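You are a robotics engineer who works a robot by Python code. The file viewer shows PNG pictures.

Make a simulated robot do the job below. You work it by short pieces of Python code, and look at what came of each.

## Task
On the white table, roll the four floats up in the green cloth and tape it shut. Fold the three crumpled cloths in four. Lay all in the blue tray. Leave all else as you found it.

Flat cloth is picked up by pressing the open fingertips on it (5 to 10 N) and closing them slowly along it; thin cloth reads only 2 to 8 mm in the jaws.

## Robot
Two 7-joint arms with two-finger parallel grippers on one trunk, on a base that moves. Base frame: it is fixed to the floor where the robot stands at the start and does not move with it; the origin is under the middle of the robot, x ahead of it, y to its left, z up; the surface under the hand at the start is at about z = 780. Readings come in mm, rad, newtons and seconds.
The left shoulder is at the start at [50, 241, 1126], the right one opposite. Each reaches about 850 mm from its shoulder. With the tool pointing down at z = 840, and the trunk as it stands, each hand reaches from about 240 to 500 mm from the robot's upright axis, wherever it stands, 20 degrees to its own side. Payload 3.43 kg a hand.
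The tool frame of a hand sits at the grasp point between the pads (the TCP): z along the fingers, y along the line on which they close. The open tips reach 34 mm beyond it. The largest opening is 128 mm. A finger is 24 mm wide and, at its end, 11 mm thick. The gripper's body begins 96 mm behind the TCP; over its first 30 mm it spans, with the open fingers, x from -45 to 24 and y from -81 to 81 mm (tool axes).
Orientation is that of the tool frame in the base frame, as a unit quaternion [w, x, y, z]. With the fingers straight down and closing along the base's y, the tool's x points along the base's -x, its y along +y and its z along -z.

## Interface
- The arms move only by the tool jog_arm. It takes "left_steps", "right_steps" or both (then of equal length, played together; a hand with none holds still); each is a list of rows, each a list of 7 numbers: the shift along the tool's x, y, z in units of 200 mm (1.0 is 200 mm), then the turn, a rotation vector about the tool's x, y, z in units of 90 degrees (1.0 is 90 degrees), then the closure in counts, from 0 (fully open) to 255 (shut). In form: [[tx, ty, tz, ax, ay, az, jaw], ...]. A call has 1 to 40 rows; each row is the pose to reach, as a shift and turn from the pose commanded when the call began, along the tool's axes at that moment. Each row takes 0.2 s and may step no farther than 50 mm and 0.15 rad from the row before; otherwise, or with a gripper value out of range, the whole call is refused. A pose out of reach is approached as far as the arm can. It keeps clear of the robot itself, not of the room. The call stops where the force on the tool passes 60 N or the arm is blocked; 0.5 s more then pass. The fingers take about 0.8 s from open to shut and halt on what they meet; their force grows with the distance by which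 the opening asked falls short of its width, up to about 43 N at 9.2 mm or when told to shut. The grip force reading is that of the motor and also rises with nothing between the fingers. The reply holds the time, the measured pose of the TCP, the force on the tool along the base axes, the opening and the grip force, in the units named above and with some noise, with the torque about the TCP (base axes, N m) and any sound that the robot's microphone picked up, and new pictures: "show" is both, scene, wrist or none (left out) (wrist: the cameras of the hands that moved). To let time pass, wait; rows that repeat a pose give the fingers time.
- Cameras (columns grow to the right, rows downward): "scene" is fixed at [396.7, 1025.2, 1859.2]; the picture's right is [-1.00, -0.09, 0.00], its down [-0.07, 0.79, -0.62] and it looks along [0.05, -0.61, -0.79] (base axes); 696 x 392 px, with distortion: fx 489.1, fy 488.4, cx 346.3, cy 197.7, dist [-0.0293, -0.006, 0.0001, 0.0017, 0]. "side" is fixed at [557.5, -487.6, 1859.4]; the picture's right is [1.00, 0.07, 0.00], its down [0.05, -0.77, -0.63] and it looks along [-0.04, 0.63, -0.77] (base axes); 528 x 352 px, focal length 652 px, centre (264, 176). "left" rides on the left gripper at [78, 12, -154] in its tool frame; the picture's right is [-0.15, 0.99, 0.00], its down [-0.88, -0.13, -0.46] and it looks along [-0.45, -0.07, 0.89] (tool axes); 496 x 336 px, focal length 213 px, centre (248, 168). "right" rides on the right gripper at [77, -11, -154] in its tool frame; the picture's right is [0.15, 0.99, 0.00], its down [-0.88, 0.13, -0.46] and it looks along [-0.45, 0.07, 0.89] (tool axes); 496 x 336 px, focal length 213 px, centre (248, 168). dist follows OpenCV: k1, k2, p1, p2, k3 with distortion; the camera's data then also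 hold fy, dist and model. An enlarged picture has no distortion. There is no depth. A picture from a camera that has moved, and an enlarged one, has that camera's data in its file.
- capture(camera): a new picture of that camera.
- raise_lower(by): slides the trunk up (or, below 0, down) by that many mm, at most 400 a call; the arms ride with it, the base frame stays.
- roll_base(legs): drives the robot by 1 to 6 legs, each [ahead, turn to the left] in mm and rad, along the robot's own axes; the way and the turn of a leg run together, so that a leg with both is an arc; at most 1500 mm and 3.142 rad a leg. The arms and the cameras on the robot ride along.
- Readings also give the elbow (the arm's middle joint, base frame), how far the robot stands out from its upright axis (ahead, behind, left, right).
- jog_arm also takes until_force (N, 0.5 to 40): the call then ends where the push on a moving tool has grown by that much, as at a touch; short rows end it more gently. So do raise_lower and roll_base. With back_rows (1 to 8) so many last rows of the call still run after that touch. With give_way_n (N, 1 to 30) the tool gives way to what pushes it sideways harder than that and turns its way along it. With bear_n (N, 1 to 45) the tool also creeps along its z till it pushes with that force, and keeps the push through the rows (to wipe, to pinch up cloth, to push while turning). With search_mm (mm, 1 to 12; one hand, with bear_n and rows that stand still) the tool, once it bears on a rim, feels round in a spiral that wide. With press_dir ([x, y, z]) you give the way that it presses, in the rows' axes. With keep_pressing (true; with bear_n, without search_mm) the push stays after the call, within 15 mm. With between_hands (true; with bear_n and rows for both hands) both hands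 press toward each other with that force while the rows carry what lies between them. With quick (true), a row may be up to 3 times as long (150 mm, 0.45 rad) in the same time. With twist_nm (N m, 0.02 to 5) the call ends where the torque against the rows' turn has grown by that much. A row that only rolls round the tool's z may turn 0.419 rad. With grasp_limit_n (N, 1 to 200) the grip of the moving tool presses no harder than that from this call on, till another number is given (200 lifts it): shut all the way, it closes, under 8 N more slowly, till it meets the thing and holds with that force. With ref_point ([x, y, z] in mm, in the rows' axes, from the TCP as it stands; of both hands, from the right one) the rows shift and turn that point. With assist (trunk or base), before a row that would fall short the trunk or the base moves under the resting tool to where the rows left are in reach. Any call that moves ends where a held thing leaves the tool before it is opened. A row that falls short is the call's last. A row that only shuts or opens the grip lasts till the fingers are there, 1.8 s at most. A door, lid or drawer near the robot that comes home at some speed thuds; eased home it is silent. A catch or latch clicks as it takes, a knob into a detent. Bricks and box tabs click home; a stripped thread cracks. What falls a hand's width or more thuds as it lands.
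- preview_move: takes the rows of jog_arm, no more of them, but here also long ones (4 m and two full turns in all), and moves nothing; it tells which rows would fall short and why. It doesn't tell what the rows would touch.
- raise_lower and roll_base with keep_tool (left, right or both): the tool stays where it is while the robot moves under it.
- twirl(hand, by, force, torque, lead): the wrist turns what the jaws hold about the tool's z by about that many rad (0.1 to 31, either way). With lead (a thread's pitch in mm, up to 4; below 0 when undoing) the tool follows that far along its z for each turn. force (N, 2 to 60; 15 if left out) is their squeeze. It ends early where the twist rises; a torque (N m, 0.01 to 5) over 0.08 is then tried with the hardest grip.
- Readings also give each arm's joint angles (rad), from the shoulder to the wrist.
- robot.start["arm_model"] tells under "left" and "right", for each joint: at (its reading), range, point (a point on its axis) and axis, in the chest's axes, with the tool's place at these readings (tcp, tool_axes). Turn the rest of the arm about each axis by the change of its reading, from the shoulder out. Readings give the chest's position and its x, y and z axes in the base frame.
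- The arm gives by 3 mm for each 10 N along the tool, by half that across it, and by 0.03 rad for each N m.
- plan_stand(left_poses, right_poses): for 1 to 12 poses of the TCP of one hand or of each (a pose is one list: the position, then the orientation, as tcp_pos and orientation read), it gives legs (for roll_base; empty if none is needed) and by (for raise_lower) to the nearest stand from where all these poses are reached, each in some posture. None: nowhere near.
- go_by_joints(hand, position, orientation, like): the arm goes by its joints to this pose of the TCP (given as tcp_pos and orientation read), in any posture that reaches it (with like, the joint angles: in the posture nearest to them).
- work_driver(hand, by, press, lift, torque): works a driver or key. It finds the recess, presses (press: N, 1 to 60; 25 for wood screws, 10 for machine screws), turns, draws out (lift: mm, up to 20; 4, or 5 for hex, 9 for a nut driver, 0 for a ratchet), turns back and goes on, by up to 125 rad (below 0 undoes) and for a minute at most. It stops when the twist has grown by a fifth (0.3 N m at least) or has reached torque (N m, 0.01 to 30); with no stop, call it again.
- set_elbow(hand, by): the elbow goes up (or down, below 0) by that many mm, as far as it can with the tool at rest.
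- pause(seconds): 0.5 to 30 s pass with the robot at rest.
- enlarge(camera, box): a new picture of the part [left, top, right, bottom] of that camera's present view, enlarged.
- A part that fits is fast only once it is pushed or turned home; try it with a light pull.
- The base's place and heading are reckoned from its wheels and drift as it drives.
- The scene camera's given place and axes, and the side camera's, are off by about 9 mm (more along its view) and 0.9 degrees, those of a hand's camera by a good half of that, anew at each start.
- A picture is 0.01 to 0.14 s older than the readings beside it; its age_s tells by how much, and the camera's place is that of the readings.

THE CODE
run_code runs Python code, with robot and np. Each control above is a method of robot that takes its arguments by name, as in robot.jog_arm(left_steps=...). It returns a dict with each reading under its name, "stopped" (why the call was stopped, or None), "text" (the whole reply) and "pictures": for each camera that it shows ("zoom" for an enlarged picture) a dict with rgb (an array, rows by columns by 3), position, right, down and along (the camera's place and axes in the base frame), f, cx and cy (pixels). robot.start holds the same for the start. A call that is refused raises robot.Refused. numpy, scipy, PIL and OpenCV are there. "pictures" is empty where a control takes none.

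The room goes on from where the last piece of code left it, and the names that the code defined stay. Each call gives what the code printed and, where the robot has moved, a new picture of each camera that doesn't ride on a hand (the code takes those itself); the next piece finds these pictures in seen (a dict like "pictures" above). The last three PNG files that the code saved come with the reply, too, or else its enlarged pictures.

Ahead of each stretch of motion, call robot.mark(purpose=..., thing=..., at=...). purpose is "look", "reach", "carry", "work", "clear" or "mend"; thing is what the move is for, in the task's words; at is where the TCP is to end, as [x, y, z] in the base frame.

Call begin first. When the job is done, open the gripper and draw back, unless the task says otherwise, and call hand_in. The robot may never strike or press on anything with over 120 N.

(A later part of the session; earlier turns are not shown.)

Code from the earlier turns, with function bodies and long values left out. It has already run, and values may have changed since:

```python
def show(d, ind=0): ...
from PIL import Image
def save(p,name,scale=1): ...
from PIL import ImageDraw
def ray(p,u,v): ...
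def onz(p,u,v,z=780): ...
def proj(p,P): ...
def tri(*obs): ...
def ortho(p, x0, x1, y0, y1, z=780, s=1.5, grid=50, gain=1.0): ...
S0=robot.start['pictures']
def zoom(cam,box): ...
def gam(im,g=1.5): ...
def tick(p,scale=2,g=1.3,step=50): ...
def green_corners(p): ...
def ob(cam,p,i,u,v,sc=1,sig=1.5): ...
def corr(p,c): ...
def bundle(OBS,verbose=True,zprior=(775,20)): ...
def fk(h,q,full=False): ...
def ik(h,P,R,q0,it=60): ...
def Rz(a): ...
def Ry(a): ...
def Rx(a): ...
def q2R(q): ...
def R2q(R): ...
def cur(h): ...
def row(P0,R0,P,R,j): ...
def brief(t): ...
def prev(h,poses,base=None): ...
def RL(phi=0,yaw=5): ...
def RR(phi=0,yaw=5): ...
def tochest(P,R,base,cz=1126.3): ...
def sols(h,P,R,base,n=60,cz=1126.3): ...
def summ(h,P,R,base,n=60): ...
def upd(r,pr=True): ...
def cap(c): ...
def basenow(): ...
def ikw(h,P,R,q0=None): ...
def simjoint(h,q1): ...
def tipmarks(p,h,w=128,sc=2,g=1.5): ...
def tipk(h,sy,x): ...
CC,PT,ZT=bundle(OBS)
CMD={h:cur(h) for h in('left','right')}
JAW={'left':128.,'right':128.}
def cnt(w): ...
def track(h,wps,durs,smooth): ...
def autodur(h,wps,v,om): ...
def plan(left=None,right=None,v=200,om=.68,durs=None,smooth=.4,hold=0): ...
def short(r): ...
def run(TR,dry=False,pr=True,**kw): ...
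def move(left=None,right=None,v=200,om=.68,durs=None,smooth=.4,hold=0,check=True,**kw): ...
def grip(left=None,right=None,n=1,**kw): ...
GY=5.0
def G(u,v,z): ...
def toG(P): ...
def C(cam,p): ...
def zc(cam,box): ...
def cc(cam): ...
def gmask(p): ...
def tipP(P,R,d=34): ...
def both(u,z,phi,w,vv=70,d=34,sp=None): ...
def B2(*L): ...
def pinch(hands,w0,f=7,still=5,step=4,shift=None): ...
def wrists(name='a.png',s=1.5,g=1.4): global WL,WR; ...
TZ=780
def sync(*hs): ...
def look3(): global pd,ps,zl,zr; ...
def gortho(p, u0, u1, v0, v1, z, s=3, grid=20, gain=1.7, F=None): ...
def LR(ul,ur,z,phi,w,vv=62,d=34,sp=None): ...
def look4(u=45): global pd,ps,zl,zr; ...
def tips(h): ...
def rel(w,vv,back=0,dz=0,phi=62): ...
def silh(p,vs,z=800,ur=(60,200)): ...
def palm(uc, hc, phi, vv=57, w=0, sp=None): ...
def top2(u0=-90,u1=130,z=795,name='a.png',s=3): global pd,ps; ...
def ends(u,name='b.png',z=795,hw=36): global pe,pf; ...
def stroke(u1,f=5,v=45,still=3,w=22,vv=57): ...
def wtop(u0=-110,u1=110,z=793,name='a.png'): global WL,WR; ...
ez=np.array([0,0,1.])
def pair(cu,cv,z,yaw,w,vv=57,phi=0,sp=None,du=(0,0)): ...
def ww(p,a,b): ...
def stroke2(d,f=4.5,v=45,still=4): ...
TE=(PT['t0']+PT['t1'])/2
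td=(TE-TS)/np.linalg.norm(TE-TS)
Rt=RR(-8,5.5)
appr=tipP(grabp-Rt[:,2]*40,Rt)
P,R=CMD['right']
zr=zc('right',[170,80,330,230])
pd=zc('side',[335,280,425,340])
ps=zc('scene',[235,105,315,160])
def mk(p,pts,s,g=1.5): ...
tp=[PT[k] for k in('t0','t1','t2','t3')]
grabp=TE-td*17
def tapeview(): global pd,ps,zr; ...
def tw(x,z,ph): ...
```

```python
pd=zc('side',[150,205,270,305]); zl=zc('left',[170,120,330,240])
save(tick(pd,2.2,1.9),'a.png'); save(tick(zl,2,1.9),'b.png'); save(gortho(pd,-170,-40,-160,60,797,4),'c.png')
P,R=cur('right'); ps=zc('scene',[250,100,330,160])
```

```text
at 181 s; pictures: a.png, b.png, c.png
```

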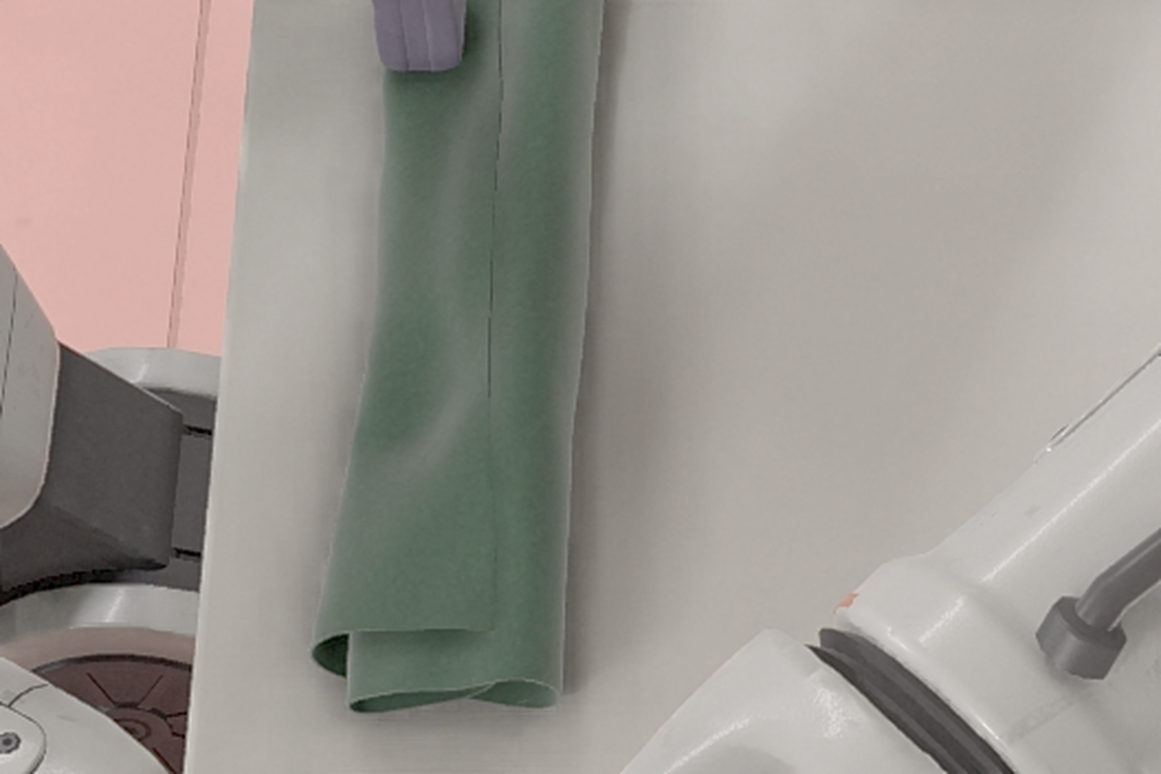

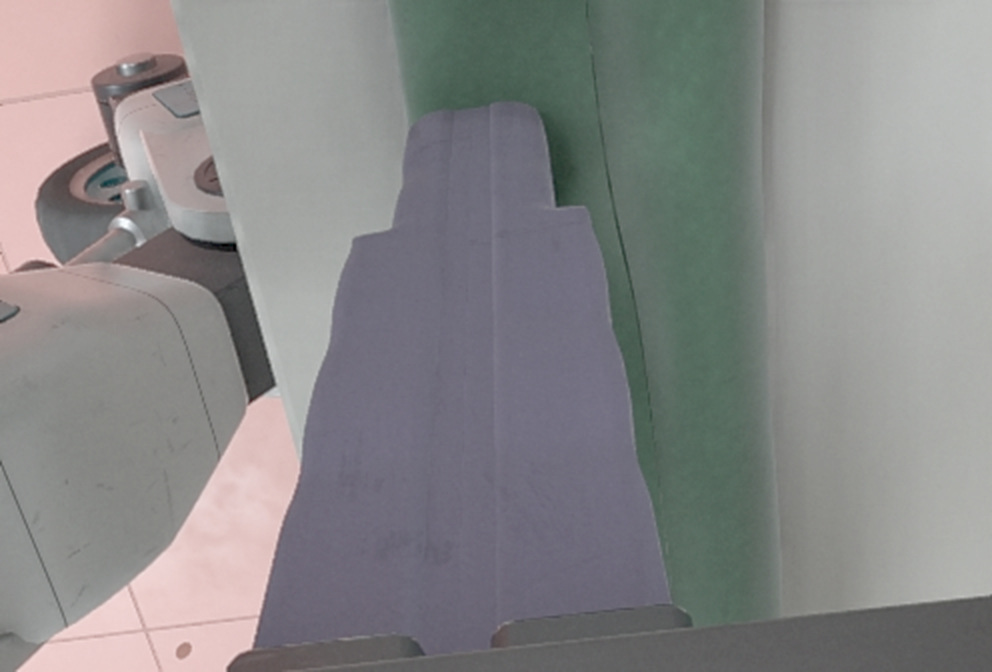

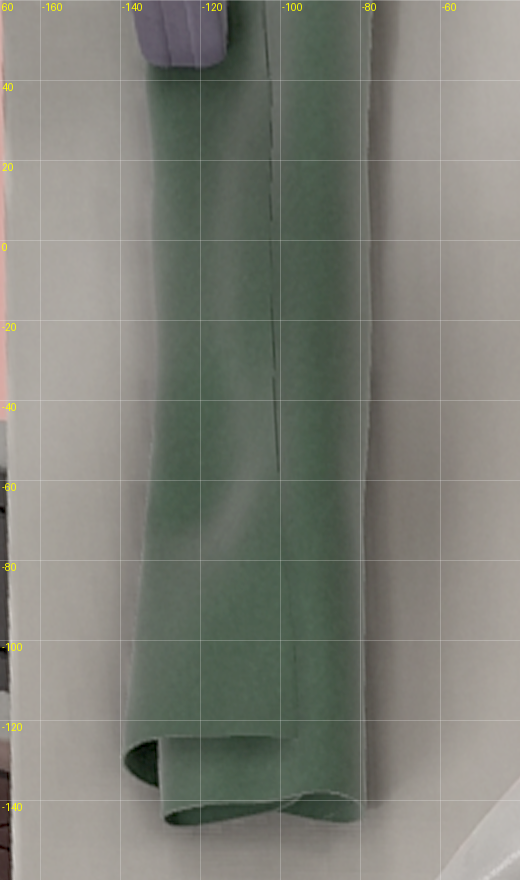

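```python
def rt(u,v,h,ph,w=0,sp=None):
    R=RR(ph,GY); x=(tipP(G(u,v,TZ+h),R),R,w); return x if sp is None else x+(sp,)
def lt(u,v,h,ph=0,w=0,sp=None,yaw=0):
    R=RL(ph,GY+yaw); x=(tipP(G(u,v,TZ+h),R),R,w); return x if sp is None else x+(sp,)
print(tips('right'))
robot.mark(purpose='carry',thing='tape',at=rt(-82,0,68,-60)[0].tolist())
r=move(right=[rt(130,-170,165,-8),rt(0,-40,120,-42),rt(-82,0,68,-60,0,110)],v=170,om=.6)
tapeview()
```

```text
[ 160.01 -229.24  932.7 ]
t=184.5 stopped=None
 left [341.2, 295.7, 828.7] err=[ 0.2 -0.1 -0.1] F=[0.4, 0.6, 4.2] w=0.0 g=33.8 q=[1.34, 0.42, -1.62, 2.32, 1.32, -1.61, 0.32]
 right [416.3, 245.2, 865.4] err=[-0.1  0.1  0.4] F=[3.3, 0.0, -0.3] w=1.5 g=42.8 q=[1.33, 0.04, -1.66, 1.0, 2.31, -1.93, -0.49]
 right joints allow a turn about the tool's z of: [3.665, -2.443]
at 185 s; pictures: scene, side, a.png, b.png
```

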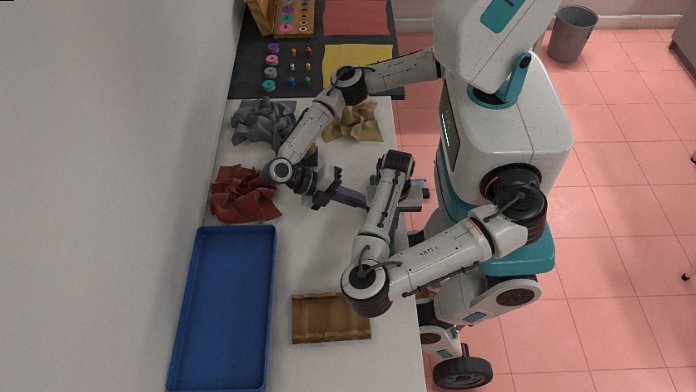

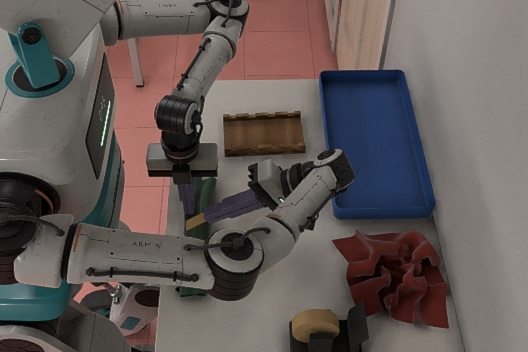

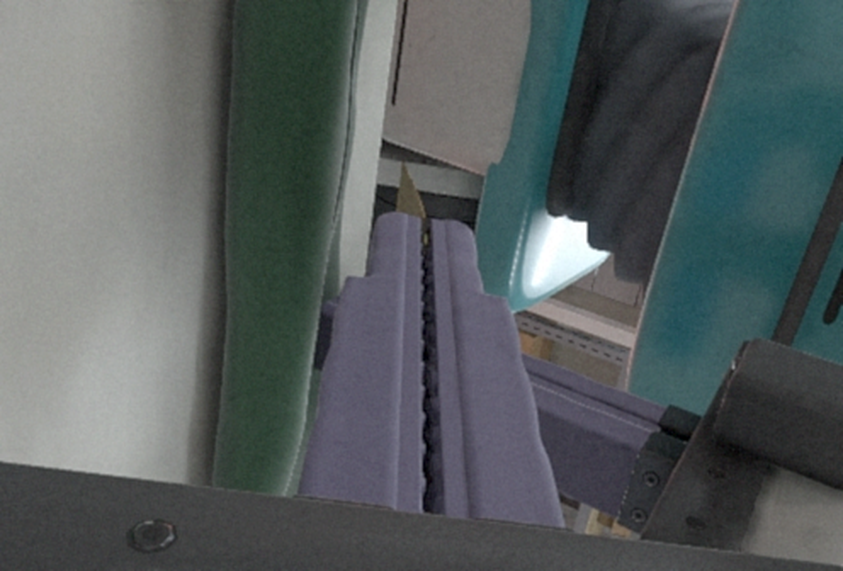

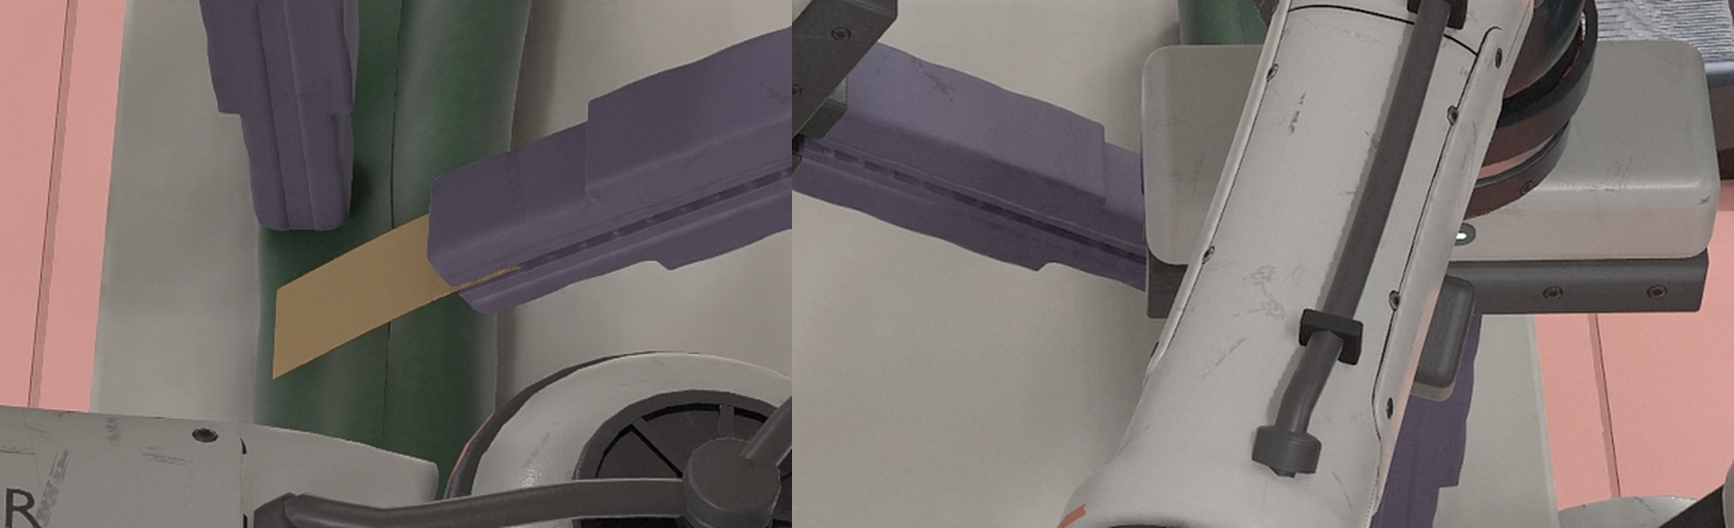

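```python
X,e_=tri((pd,273/1.5,379/1.5),(zr,403/1.7,161/1.7)); print('tape end R corner',toG(X),e_, tips('right'))
# seam height: side camera plane against right camera ray
def seam_pts():
    o2=toG(zr['position'])
    for (u,v) in [(359,20),(353,100),(345,165),(335,230)]:
        best=None
        for z in np.arange(790,815,.5):
            X=onz(zr,u/1.7,v/1.7,z); a=proj(pd,X)*1.5
            su=np.interp(a[1],[0,230,440,700],[402,391,385,380]); d=abs(a[0]-su)
            if best is None or d<best[0]: best=(d,toG(X).round(1))
        print(best)
seam_pts()
```

```text
tape end R corner [-125.21  -11.68  816.08] [0.1, 0.1] [-82.07   0.08 848.4 ]
(np.float64(0.5510192439940624), array([-98.8, -52.9, 811.5]))
(np.float64(1.384432694484019), array([-99.4, -32. , 812. ]))
(np.float64(0.23694240354302565), array([-100.5,  -13. ,  811. ]))
(np.float64(0.0568084708194192), array([-101.2,    7.7,  809.5]))
at 185 s; pictures: none, as the robot has not moved
```

```python
robot.mark(purpose='carry',thing='tape',at=rt(-88,0,41,-60)[0].tolist())
r=move(right=[rt(-88,0,55,-60,0,30),rt(-88,0,41,-60,0,20)],smooth=.2)
tapeview()
```

```text
t=186.3 stopped=None
 left [341.2, 295.7, 828.7] err=[ 0.2 -0.1 -0.1] F=[0.4, 0.5, 4.3] w=0.0 g=33.4 q=[1.34, 0.42, -1.62, 2.32, 1.32, -1.61, 0.32]
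 right [411.1, 244.4, 838.2] err=[ 0.7 -0.2  0.2] F=[2.5, 0.9, 2.6] w=1.5 g=42.7 q=[1.28, 0.04, -1.68, 0.98, 2.27, -1.9, -0.53]
 right joints allow a turn about the tool's z of: [3.84, -2.443]
at 186 s; pictures: scene, side, a.png, b.png
```

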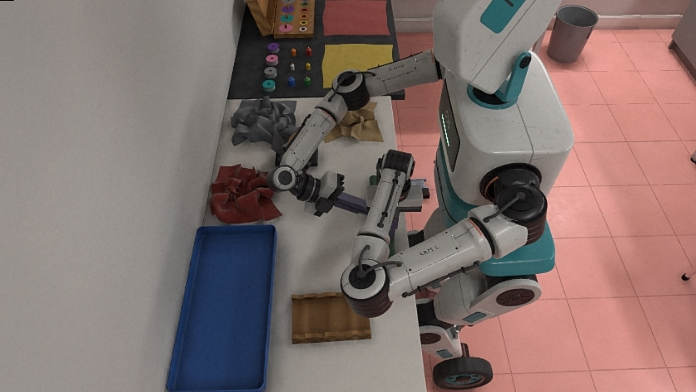

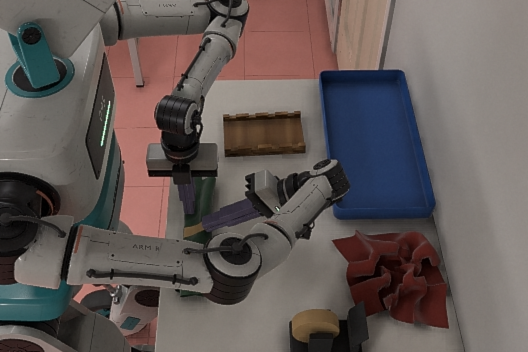

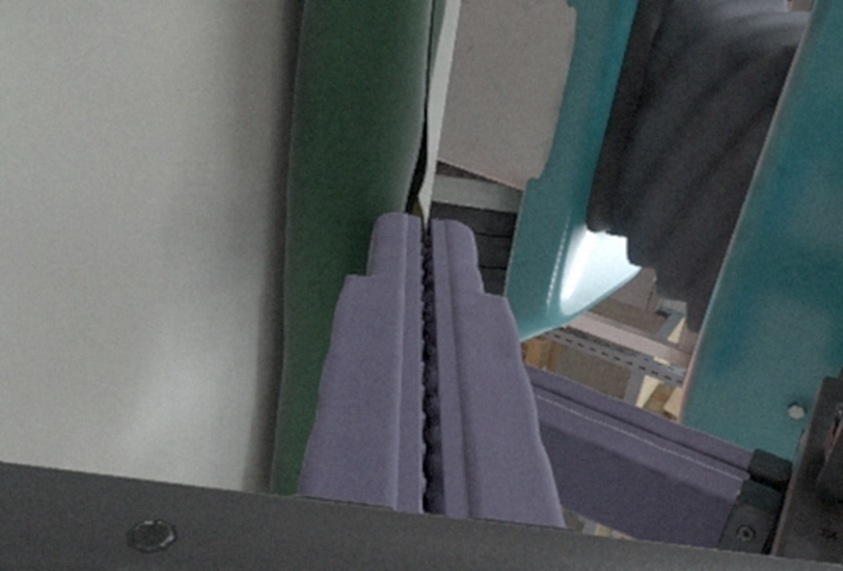

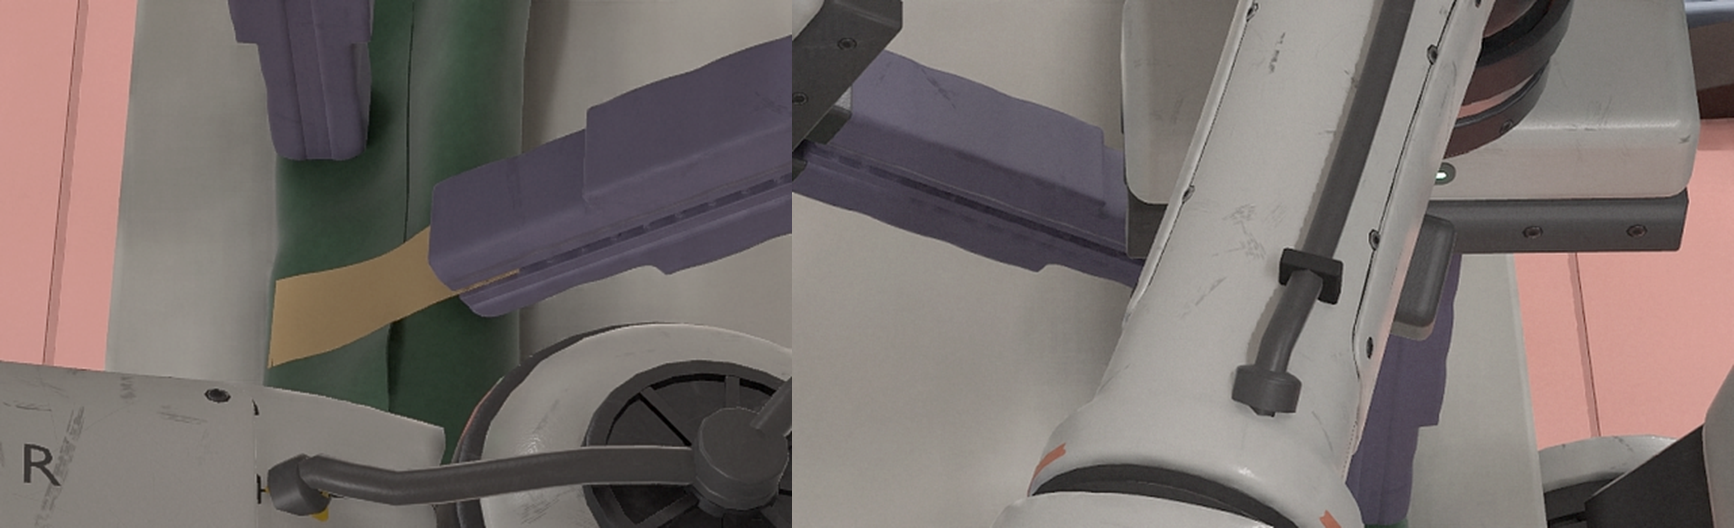

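```python
robot.mark(purpose='work',thing='tape',at=lt(-121,0,17)[0].tolist())
r=move(left=[lt(-124,54,42,0,0,60),lt(-122,0,42,0,0,90),lt(-121.5,0,27,0,0,35)],smooth=.2,pr=False)
def press(h,f,n=6,**kw):
    return run({h:[(*CMD[h],JAW[h])]*n},bear_n=f,**kw)
r=press('left',7,7)
print(tips('left'),tips('right'))
tapeview()
```

```text
t=190.3 stopped=None
 left [348.2, 239.5, 830.2] err=[0. 0. 0.] F=[1.4, 0.3, 2.3] w=0.0 g=33.5 q=[1.34, 0.22, -1.61, 2.17, 1.34, -1.62, 0.37]
 right [411.1, 244.6, 838.4] err=[ 0.7 -0.   0.4] F=[2.4, 1.1, 2.4] w=1.5 g=43.2 q=[1.28, 0.04, -1.68, 0.98, 2.27, -1.9, -0.53]
 left_mean force: [1.9, 0.89, 1.21]
 right_mean force: [2.49, 0.91, 2.61]
 left joints allow a turn about the tool's z of: [3.316, -2.793]
[-121.06    0.33  796.2 ] [-87.29  -0.04 821.38]
at 190 s; pictures: scene, side, a.png, b.png
```

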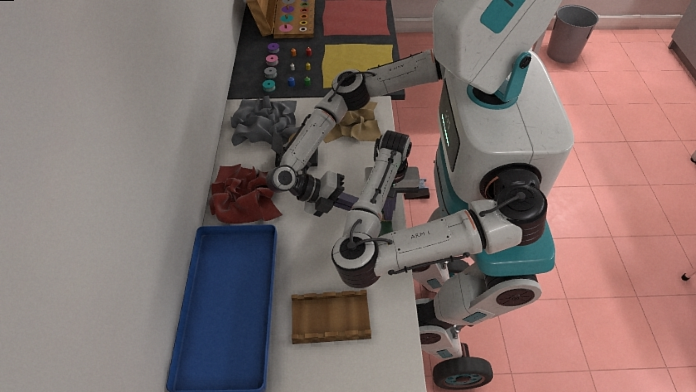

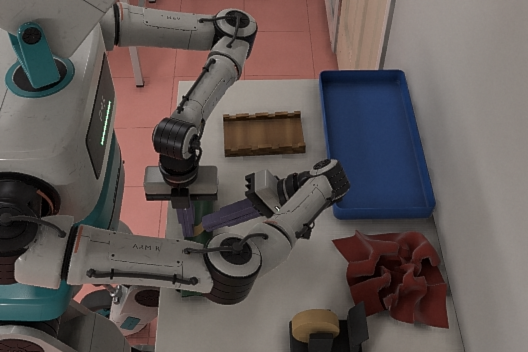

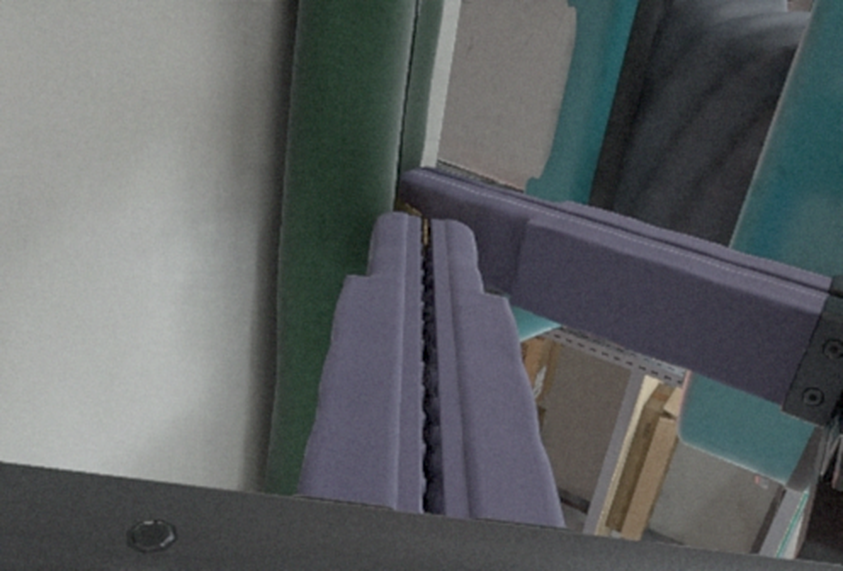

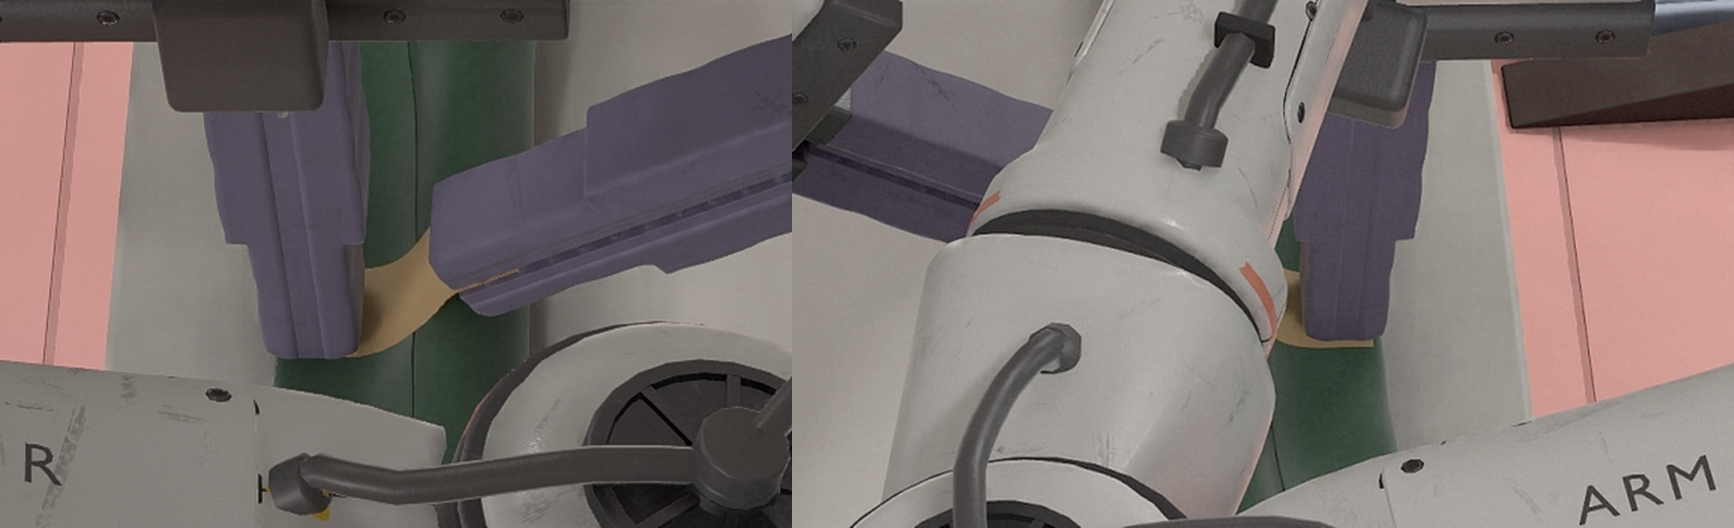

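```python
r=press('left',8,6,keep_pressing=True)
print(tips('left'))
robot.mark(purpose='work',thing='tape',at=rt(-80,0,31,-60)[0].tolist())
r=move(right=[rt(-81,0,31,-60,0,20)],smooth=.2)
tapeview()
```

```text
t=195.5 stopped=None
 left [348.7, 239.2, 829.2] err=[0. 0. 0.] F=[1.3, 1.4, 7.8] w=0.0 g=33.1 q=[1.34, 0.22, -1.61, 2.17, 1.33, -1.62, 0.37]
 right [410.9, 244.5, 838.2] err=[ 0.5 -0.1  0.2] F=[2.1, 1.0, 2.0] w=1.5 g=42.4 q=[1.28, 0.04, -1.68, 0.99, 2.27, -1.9, -0.53]
 left_mean force: [1.41, 1.09, 6.57]
 right_mean force: [2.24, 0.99, 2.11]
 left joints allow a turn about the tool's z of: [3.316, -2.793]
[-120.49   -0.01  795.2 ]
t=196.9 stopped=None
 left [348.5, 239.1, 829.1] err=[-0.2 -0.1 -0.1] F=[0.8, 1.5, 8.3] w=0.0 g=33.1 q=[1.34, 0.22, -1.61, 2.16, 1.33, -1.62, 0.37]
 right [417.5, 245.1, 828.4] err=[ 0.1 -0.1  0.4] F=[2.8, 1.6, -0.8] w=1.5 g=43.3 q=[1.27, 0.01, -1.68, 0.91, 2.25, -1.92, -0.57]
 right joints allow a turn about the tool's z of: [3.84, -2.443]
at 197 s; pictures: scene, side, a.png, b.png
```

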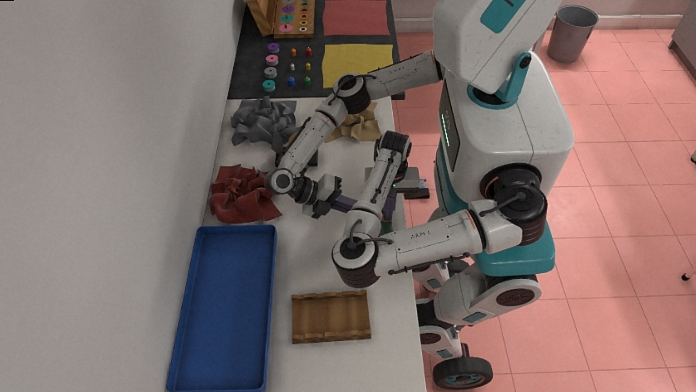

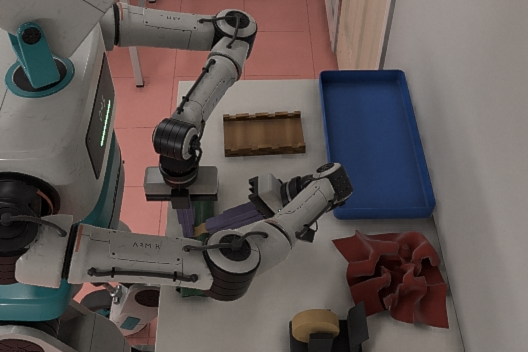

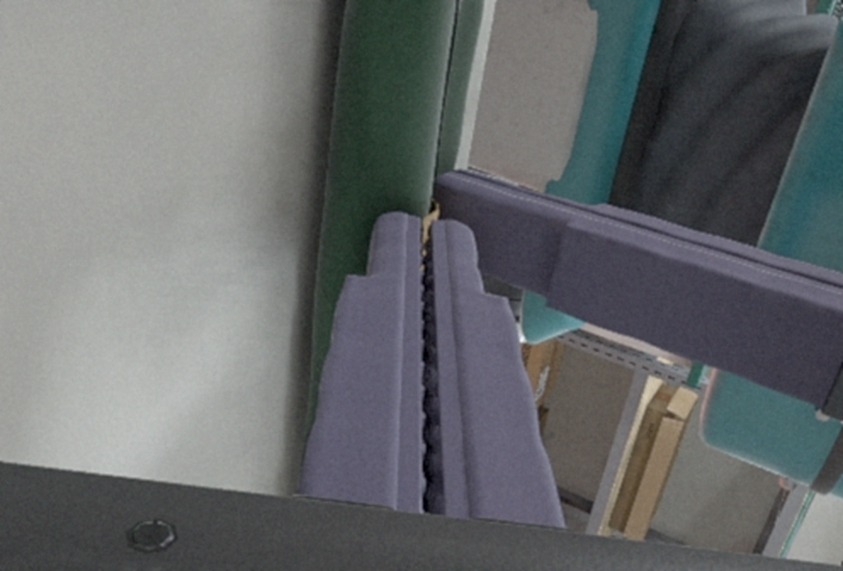

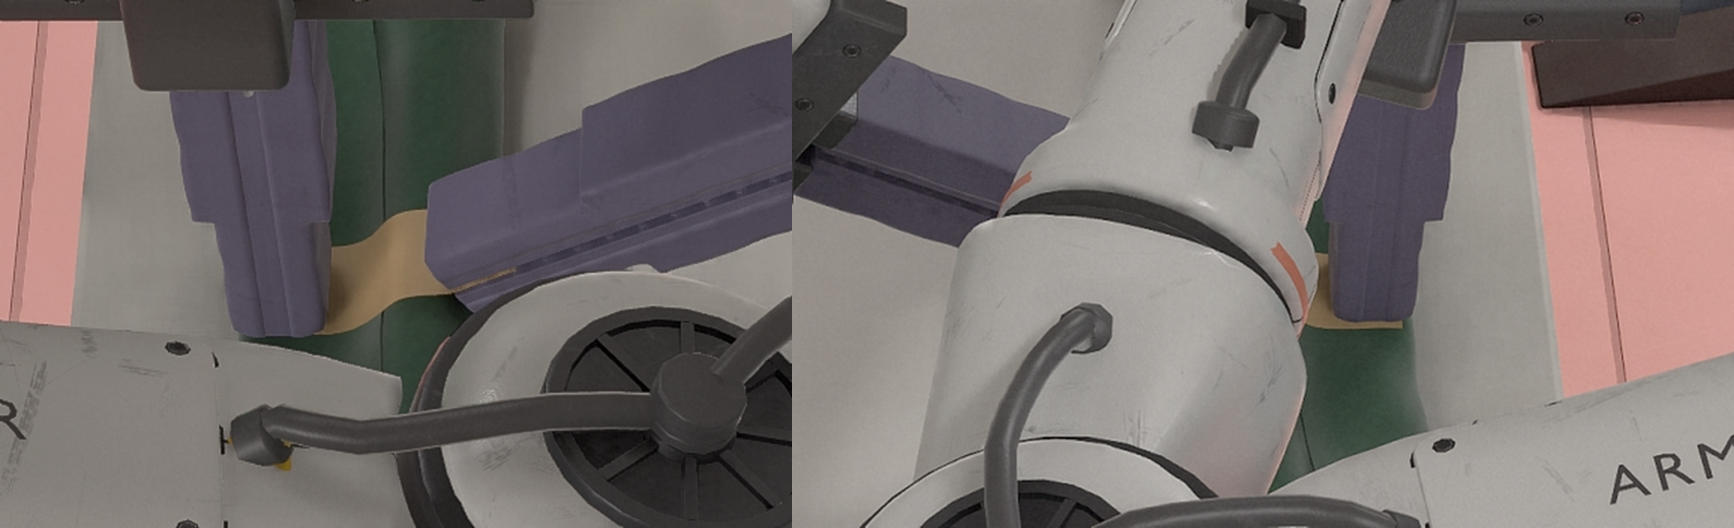

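```python
robot.mark(purpose='clear',thing='tape',at=rt(-52,0,42,-60)[0].tolist())
r=move(right=[rt(-83,0,35,-60,13),rt(-83,0,35.5,-60,13),rt(-54,0,42,-60,13)],durs=[.4,.4,1.0],smooth=.2)
def rollview():
    global zr,zl,pd
    zr=zc('right',[170,80,330,230]); zl=zc('left',[170,80,330,230]); pd=zc('side',[165,200,245,254])
    save(np.concatenate([tick(zl,1.7,1.7),tick(zr,1.7,1.7)],1),'a.png'); save(tick(pd,1.7,1.7),'b.png')
rollview()
```

```text
t=199.2 stopped=None
 left [348.6, 239.1, 829.1] err=[-0.1 -0.1 -0.1] F=[0.7, 1.0, 7.6] w=0.0 g=33.3 q=[1.34, 0.22, -1.61, 2.16, 1.33, -1.62, 0.37]
 right [444.4, 247.8, 839.9] err=[0.1 0.2 0.9] F=[2.4, 1.3, -0.1] w=13.5 g=0.0 q=[1.3, -0.08, -1.7, 0.71, 2.26, -2.01, -0.66]
 right joints allow a turn about the tool's z of: [3.84, -2.269]
at 199 s; pictures: scene, side, a.png, b.png
```

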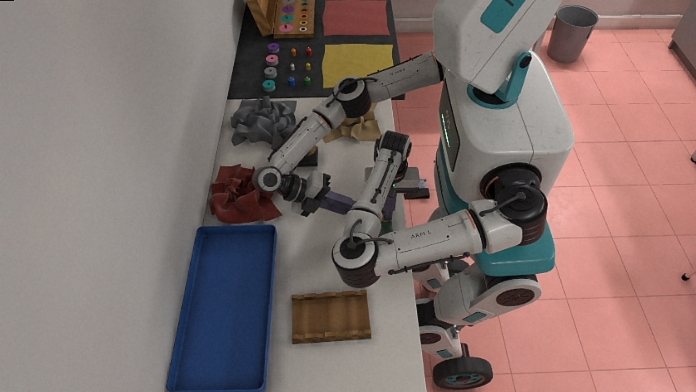

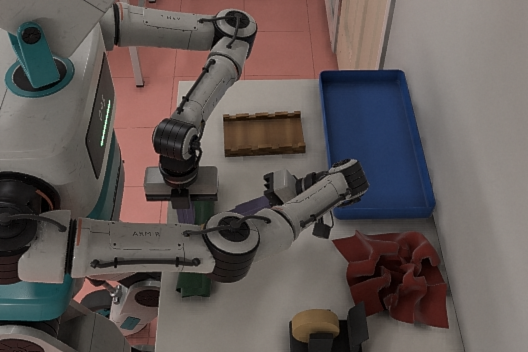

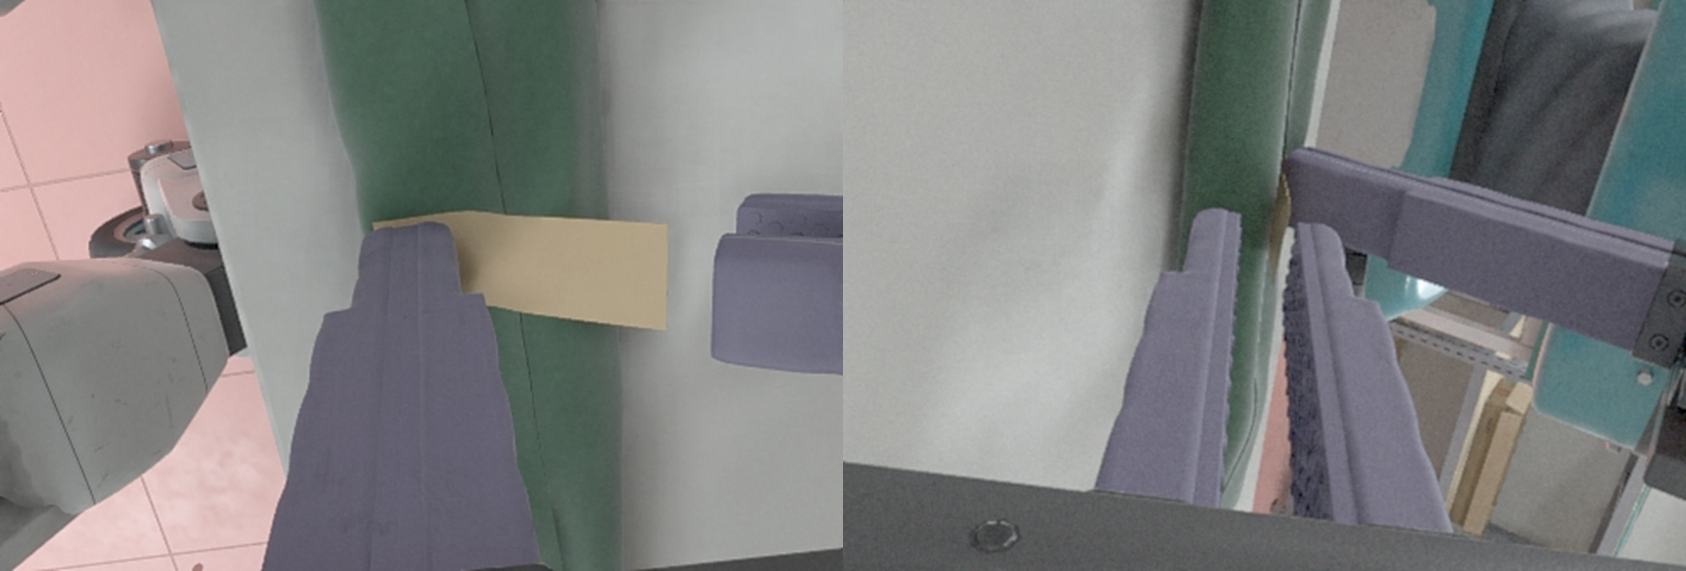

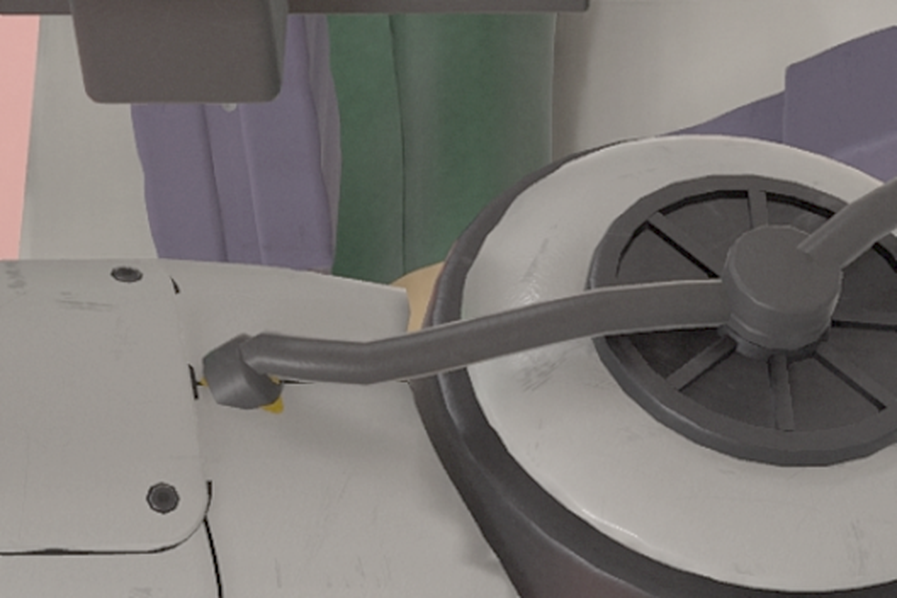

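```python
robot.mark(purpose='clear',thing='tape',at=rt(90,-150,150,0)[0].tolist())
r=move(right=[rt(-20,-30,80,-48,20,120),rt(90,-150,150,0,34)],pr=False)
robot.mark(purpose='work',thing='tape',at=lt(-87,0,17)[0].tolist())
sync('left')
r=move(left=[lt(-122,0,46,0,0,60),lt(-90,0,50,0,0,70),lt(-88,0,32,0,0,35)],smooth=.2,pr=False)
rollview()
r=press('left',8,12)
print(tips('left'))
zl=zc('left',[170,80,330,230]); pd=zc('side',[165,200,245,254])
save(np.concatenate([tick(zl,1.7,1.7),tick(pd,571/352,1.7)[:571]],1),'c.png')
```

```text
t=207.0 stopped=None
 left [380.5, 241.8, 830.5] err=[0. 0. 0.] F=[-0.7, 0.1, 4.6] w=0.0 g=33.1 q=[1.35, 0.24, -1.59, 2.08, 1.35, -1.61, 0.25]
 right [572.4, 108.5, 964.6] err=[0.9 0.4 0.6] F=[-0.6, 0.9, 1.3] w=34.0 g=0.0 q=[1.8, 0.62, -1.65, 1.69, 1.77, -1.61, -0.48]
 left_mean force: [0.99, 0.08, 2.17]
 right_mean force: [-0.66, 0.96, 1.38]
 left joints allow a turn about the tool's z of: [3.316, -2.793]
[-88.68  -0.19 796.5 ]
at 207 s; pictures: scene, side, a.png, b.png, c.png
```

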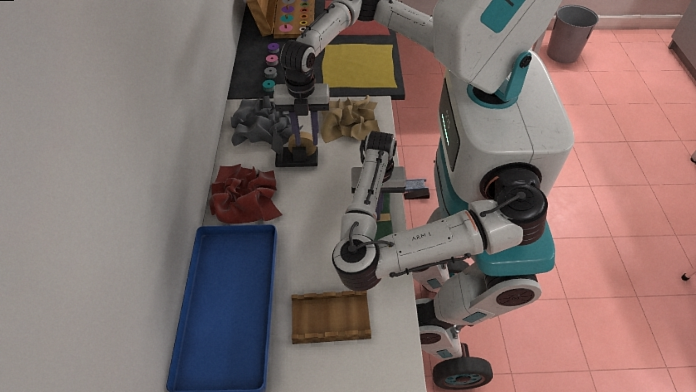

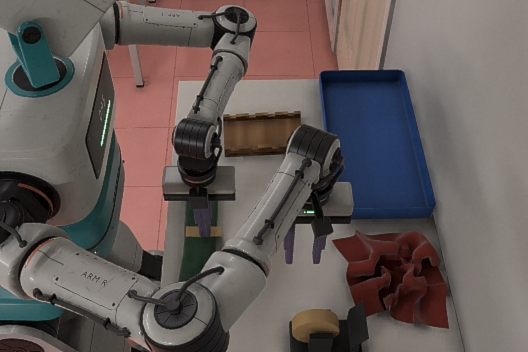

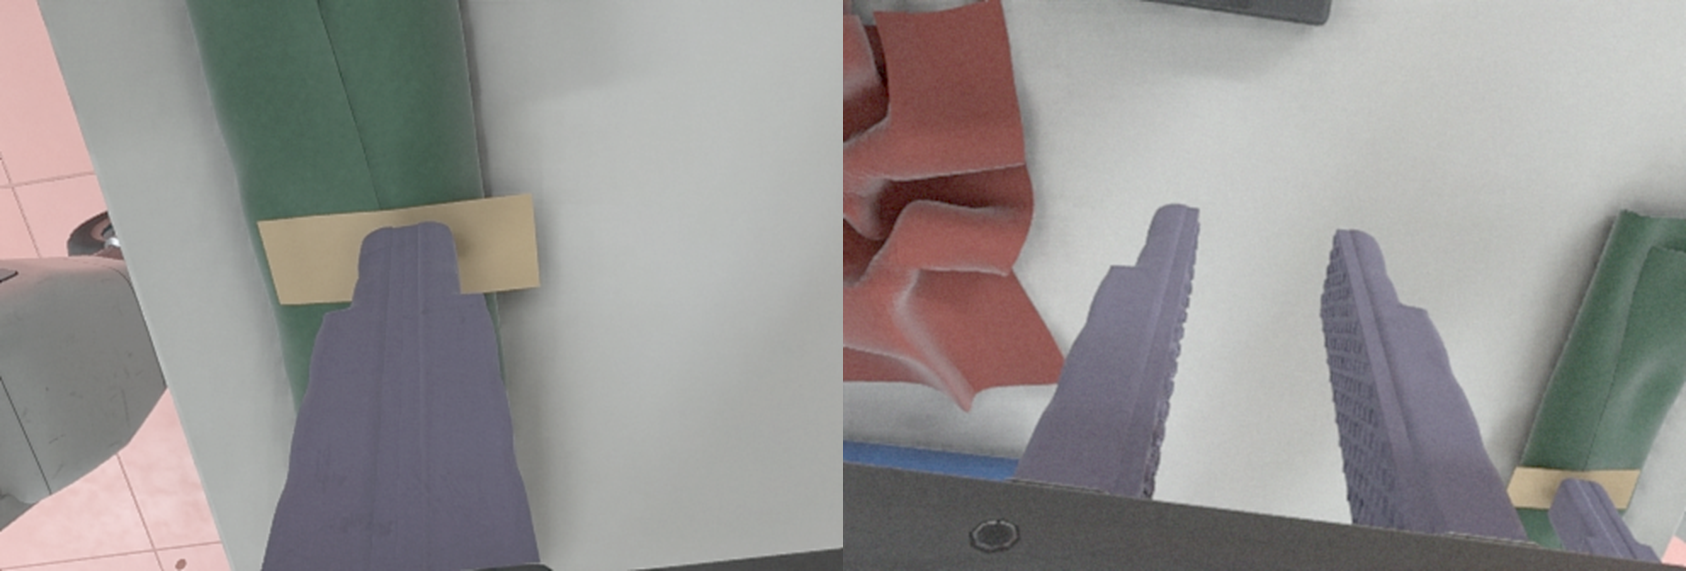

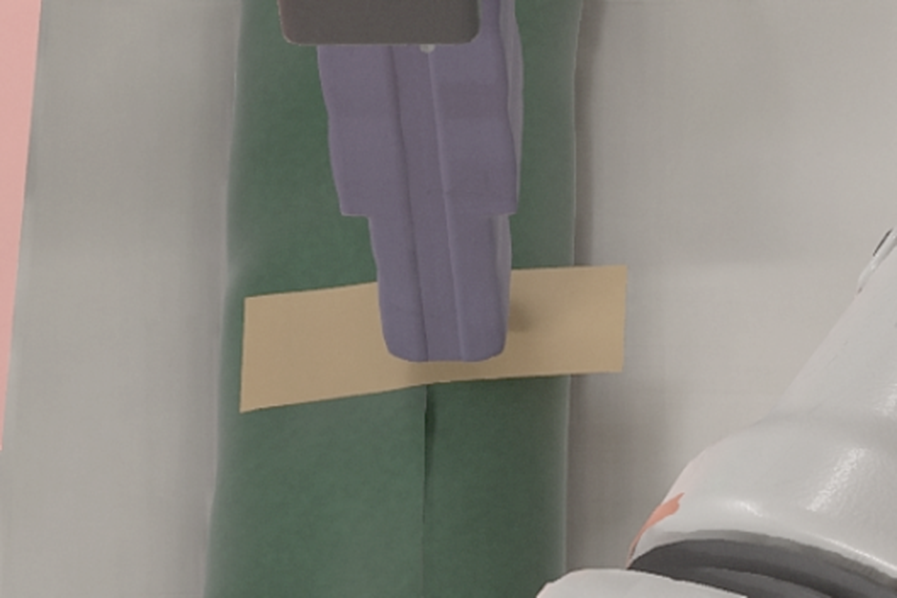

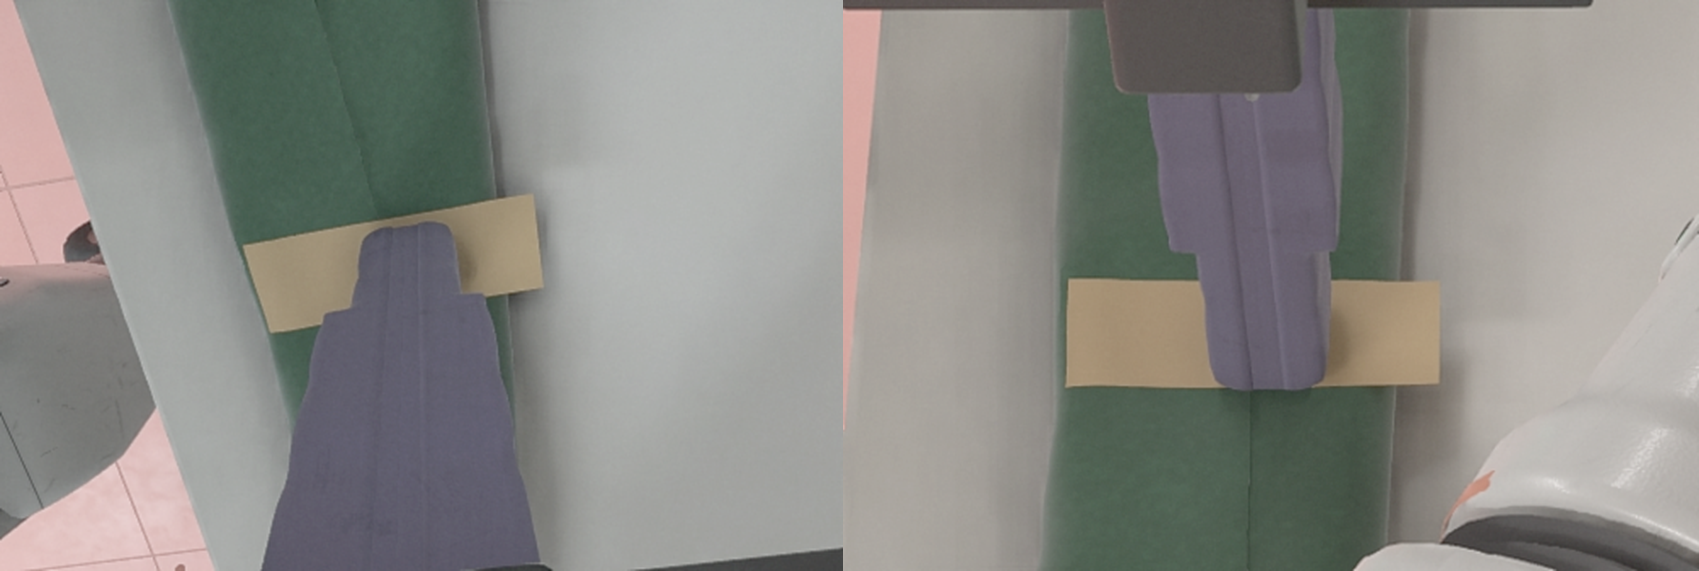

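```python
r=press('left',10,4)
sync('left')
robot.mark(purpose='work',thing='tape',at=lt(-74,0,16)[0].tolist())
r=move(left=[lt(-88,0,28,0,0,40),lt(-74,0,28,0,0,40),lt(-74,0,18,0,0,30)],smooth=.2,pr=False)
r=press('left',10,7)
print(tips('left'))
rollview()
```

```text
t=211.7 stopped=None
 left [380.4, 241.7, 829.7] err=[0. 0. 0.] F=[-1.2, 0.4, 10.6] w=0.0 g=33.8 q=[1.34, 0.24, -1.59, 2.08, 1.35, -1.61, 0.25]
 right [572.2, 108.6, 964.6] err=[0.7 0.5 0.6] F=[-0.6, 1.2, 1.4] w=34.0 g=0.2 q=[1.8, 0.62, -1.65, 1.69, 1.77, -1.61, -0.48]
 left_mean force: [-0.9, 0.39, 9.11]
 right_mean force: [-0.68, 1.07, 1.4]
 left joints allow a turn about the tool's z of: [3.316, -2.793]
t=214.8 stopped=None
 left [395.3, 243.5, 828.9] err=[0. 0. 0.] F=[1.0, 1.8, 10.4] w=0.0 g=33.3 q=[1.35, 0.25, -1.58, 2.03, 1.35, -1.61, 0.21]
 right [572.2, 108.6, 964.7] err=[0.7 0.5 0.7] F=[-0.7, 1.1, 1.4] w=34.0 g=0.0 q=[1.8, 0.62, -1.65, 1.69, 1.77, -1.61, -0.48]
 left_mean force: [1.51, 1.61, 8.72]
 right_mean force: [-0.69, 1.08, 1.37]
 left joints allow a turn about the tool's z of: [3.142, -2.967]
[-73.83   0.45 794.9 ]
at 215 s; pictures: scene, side, a.png, b.png
```

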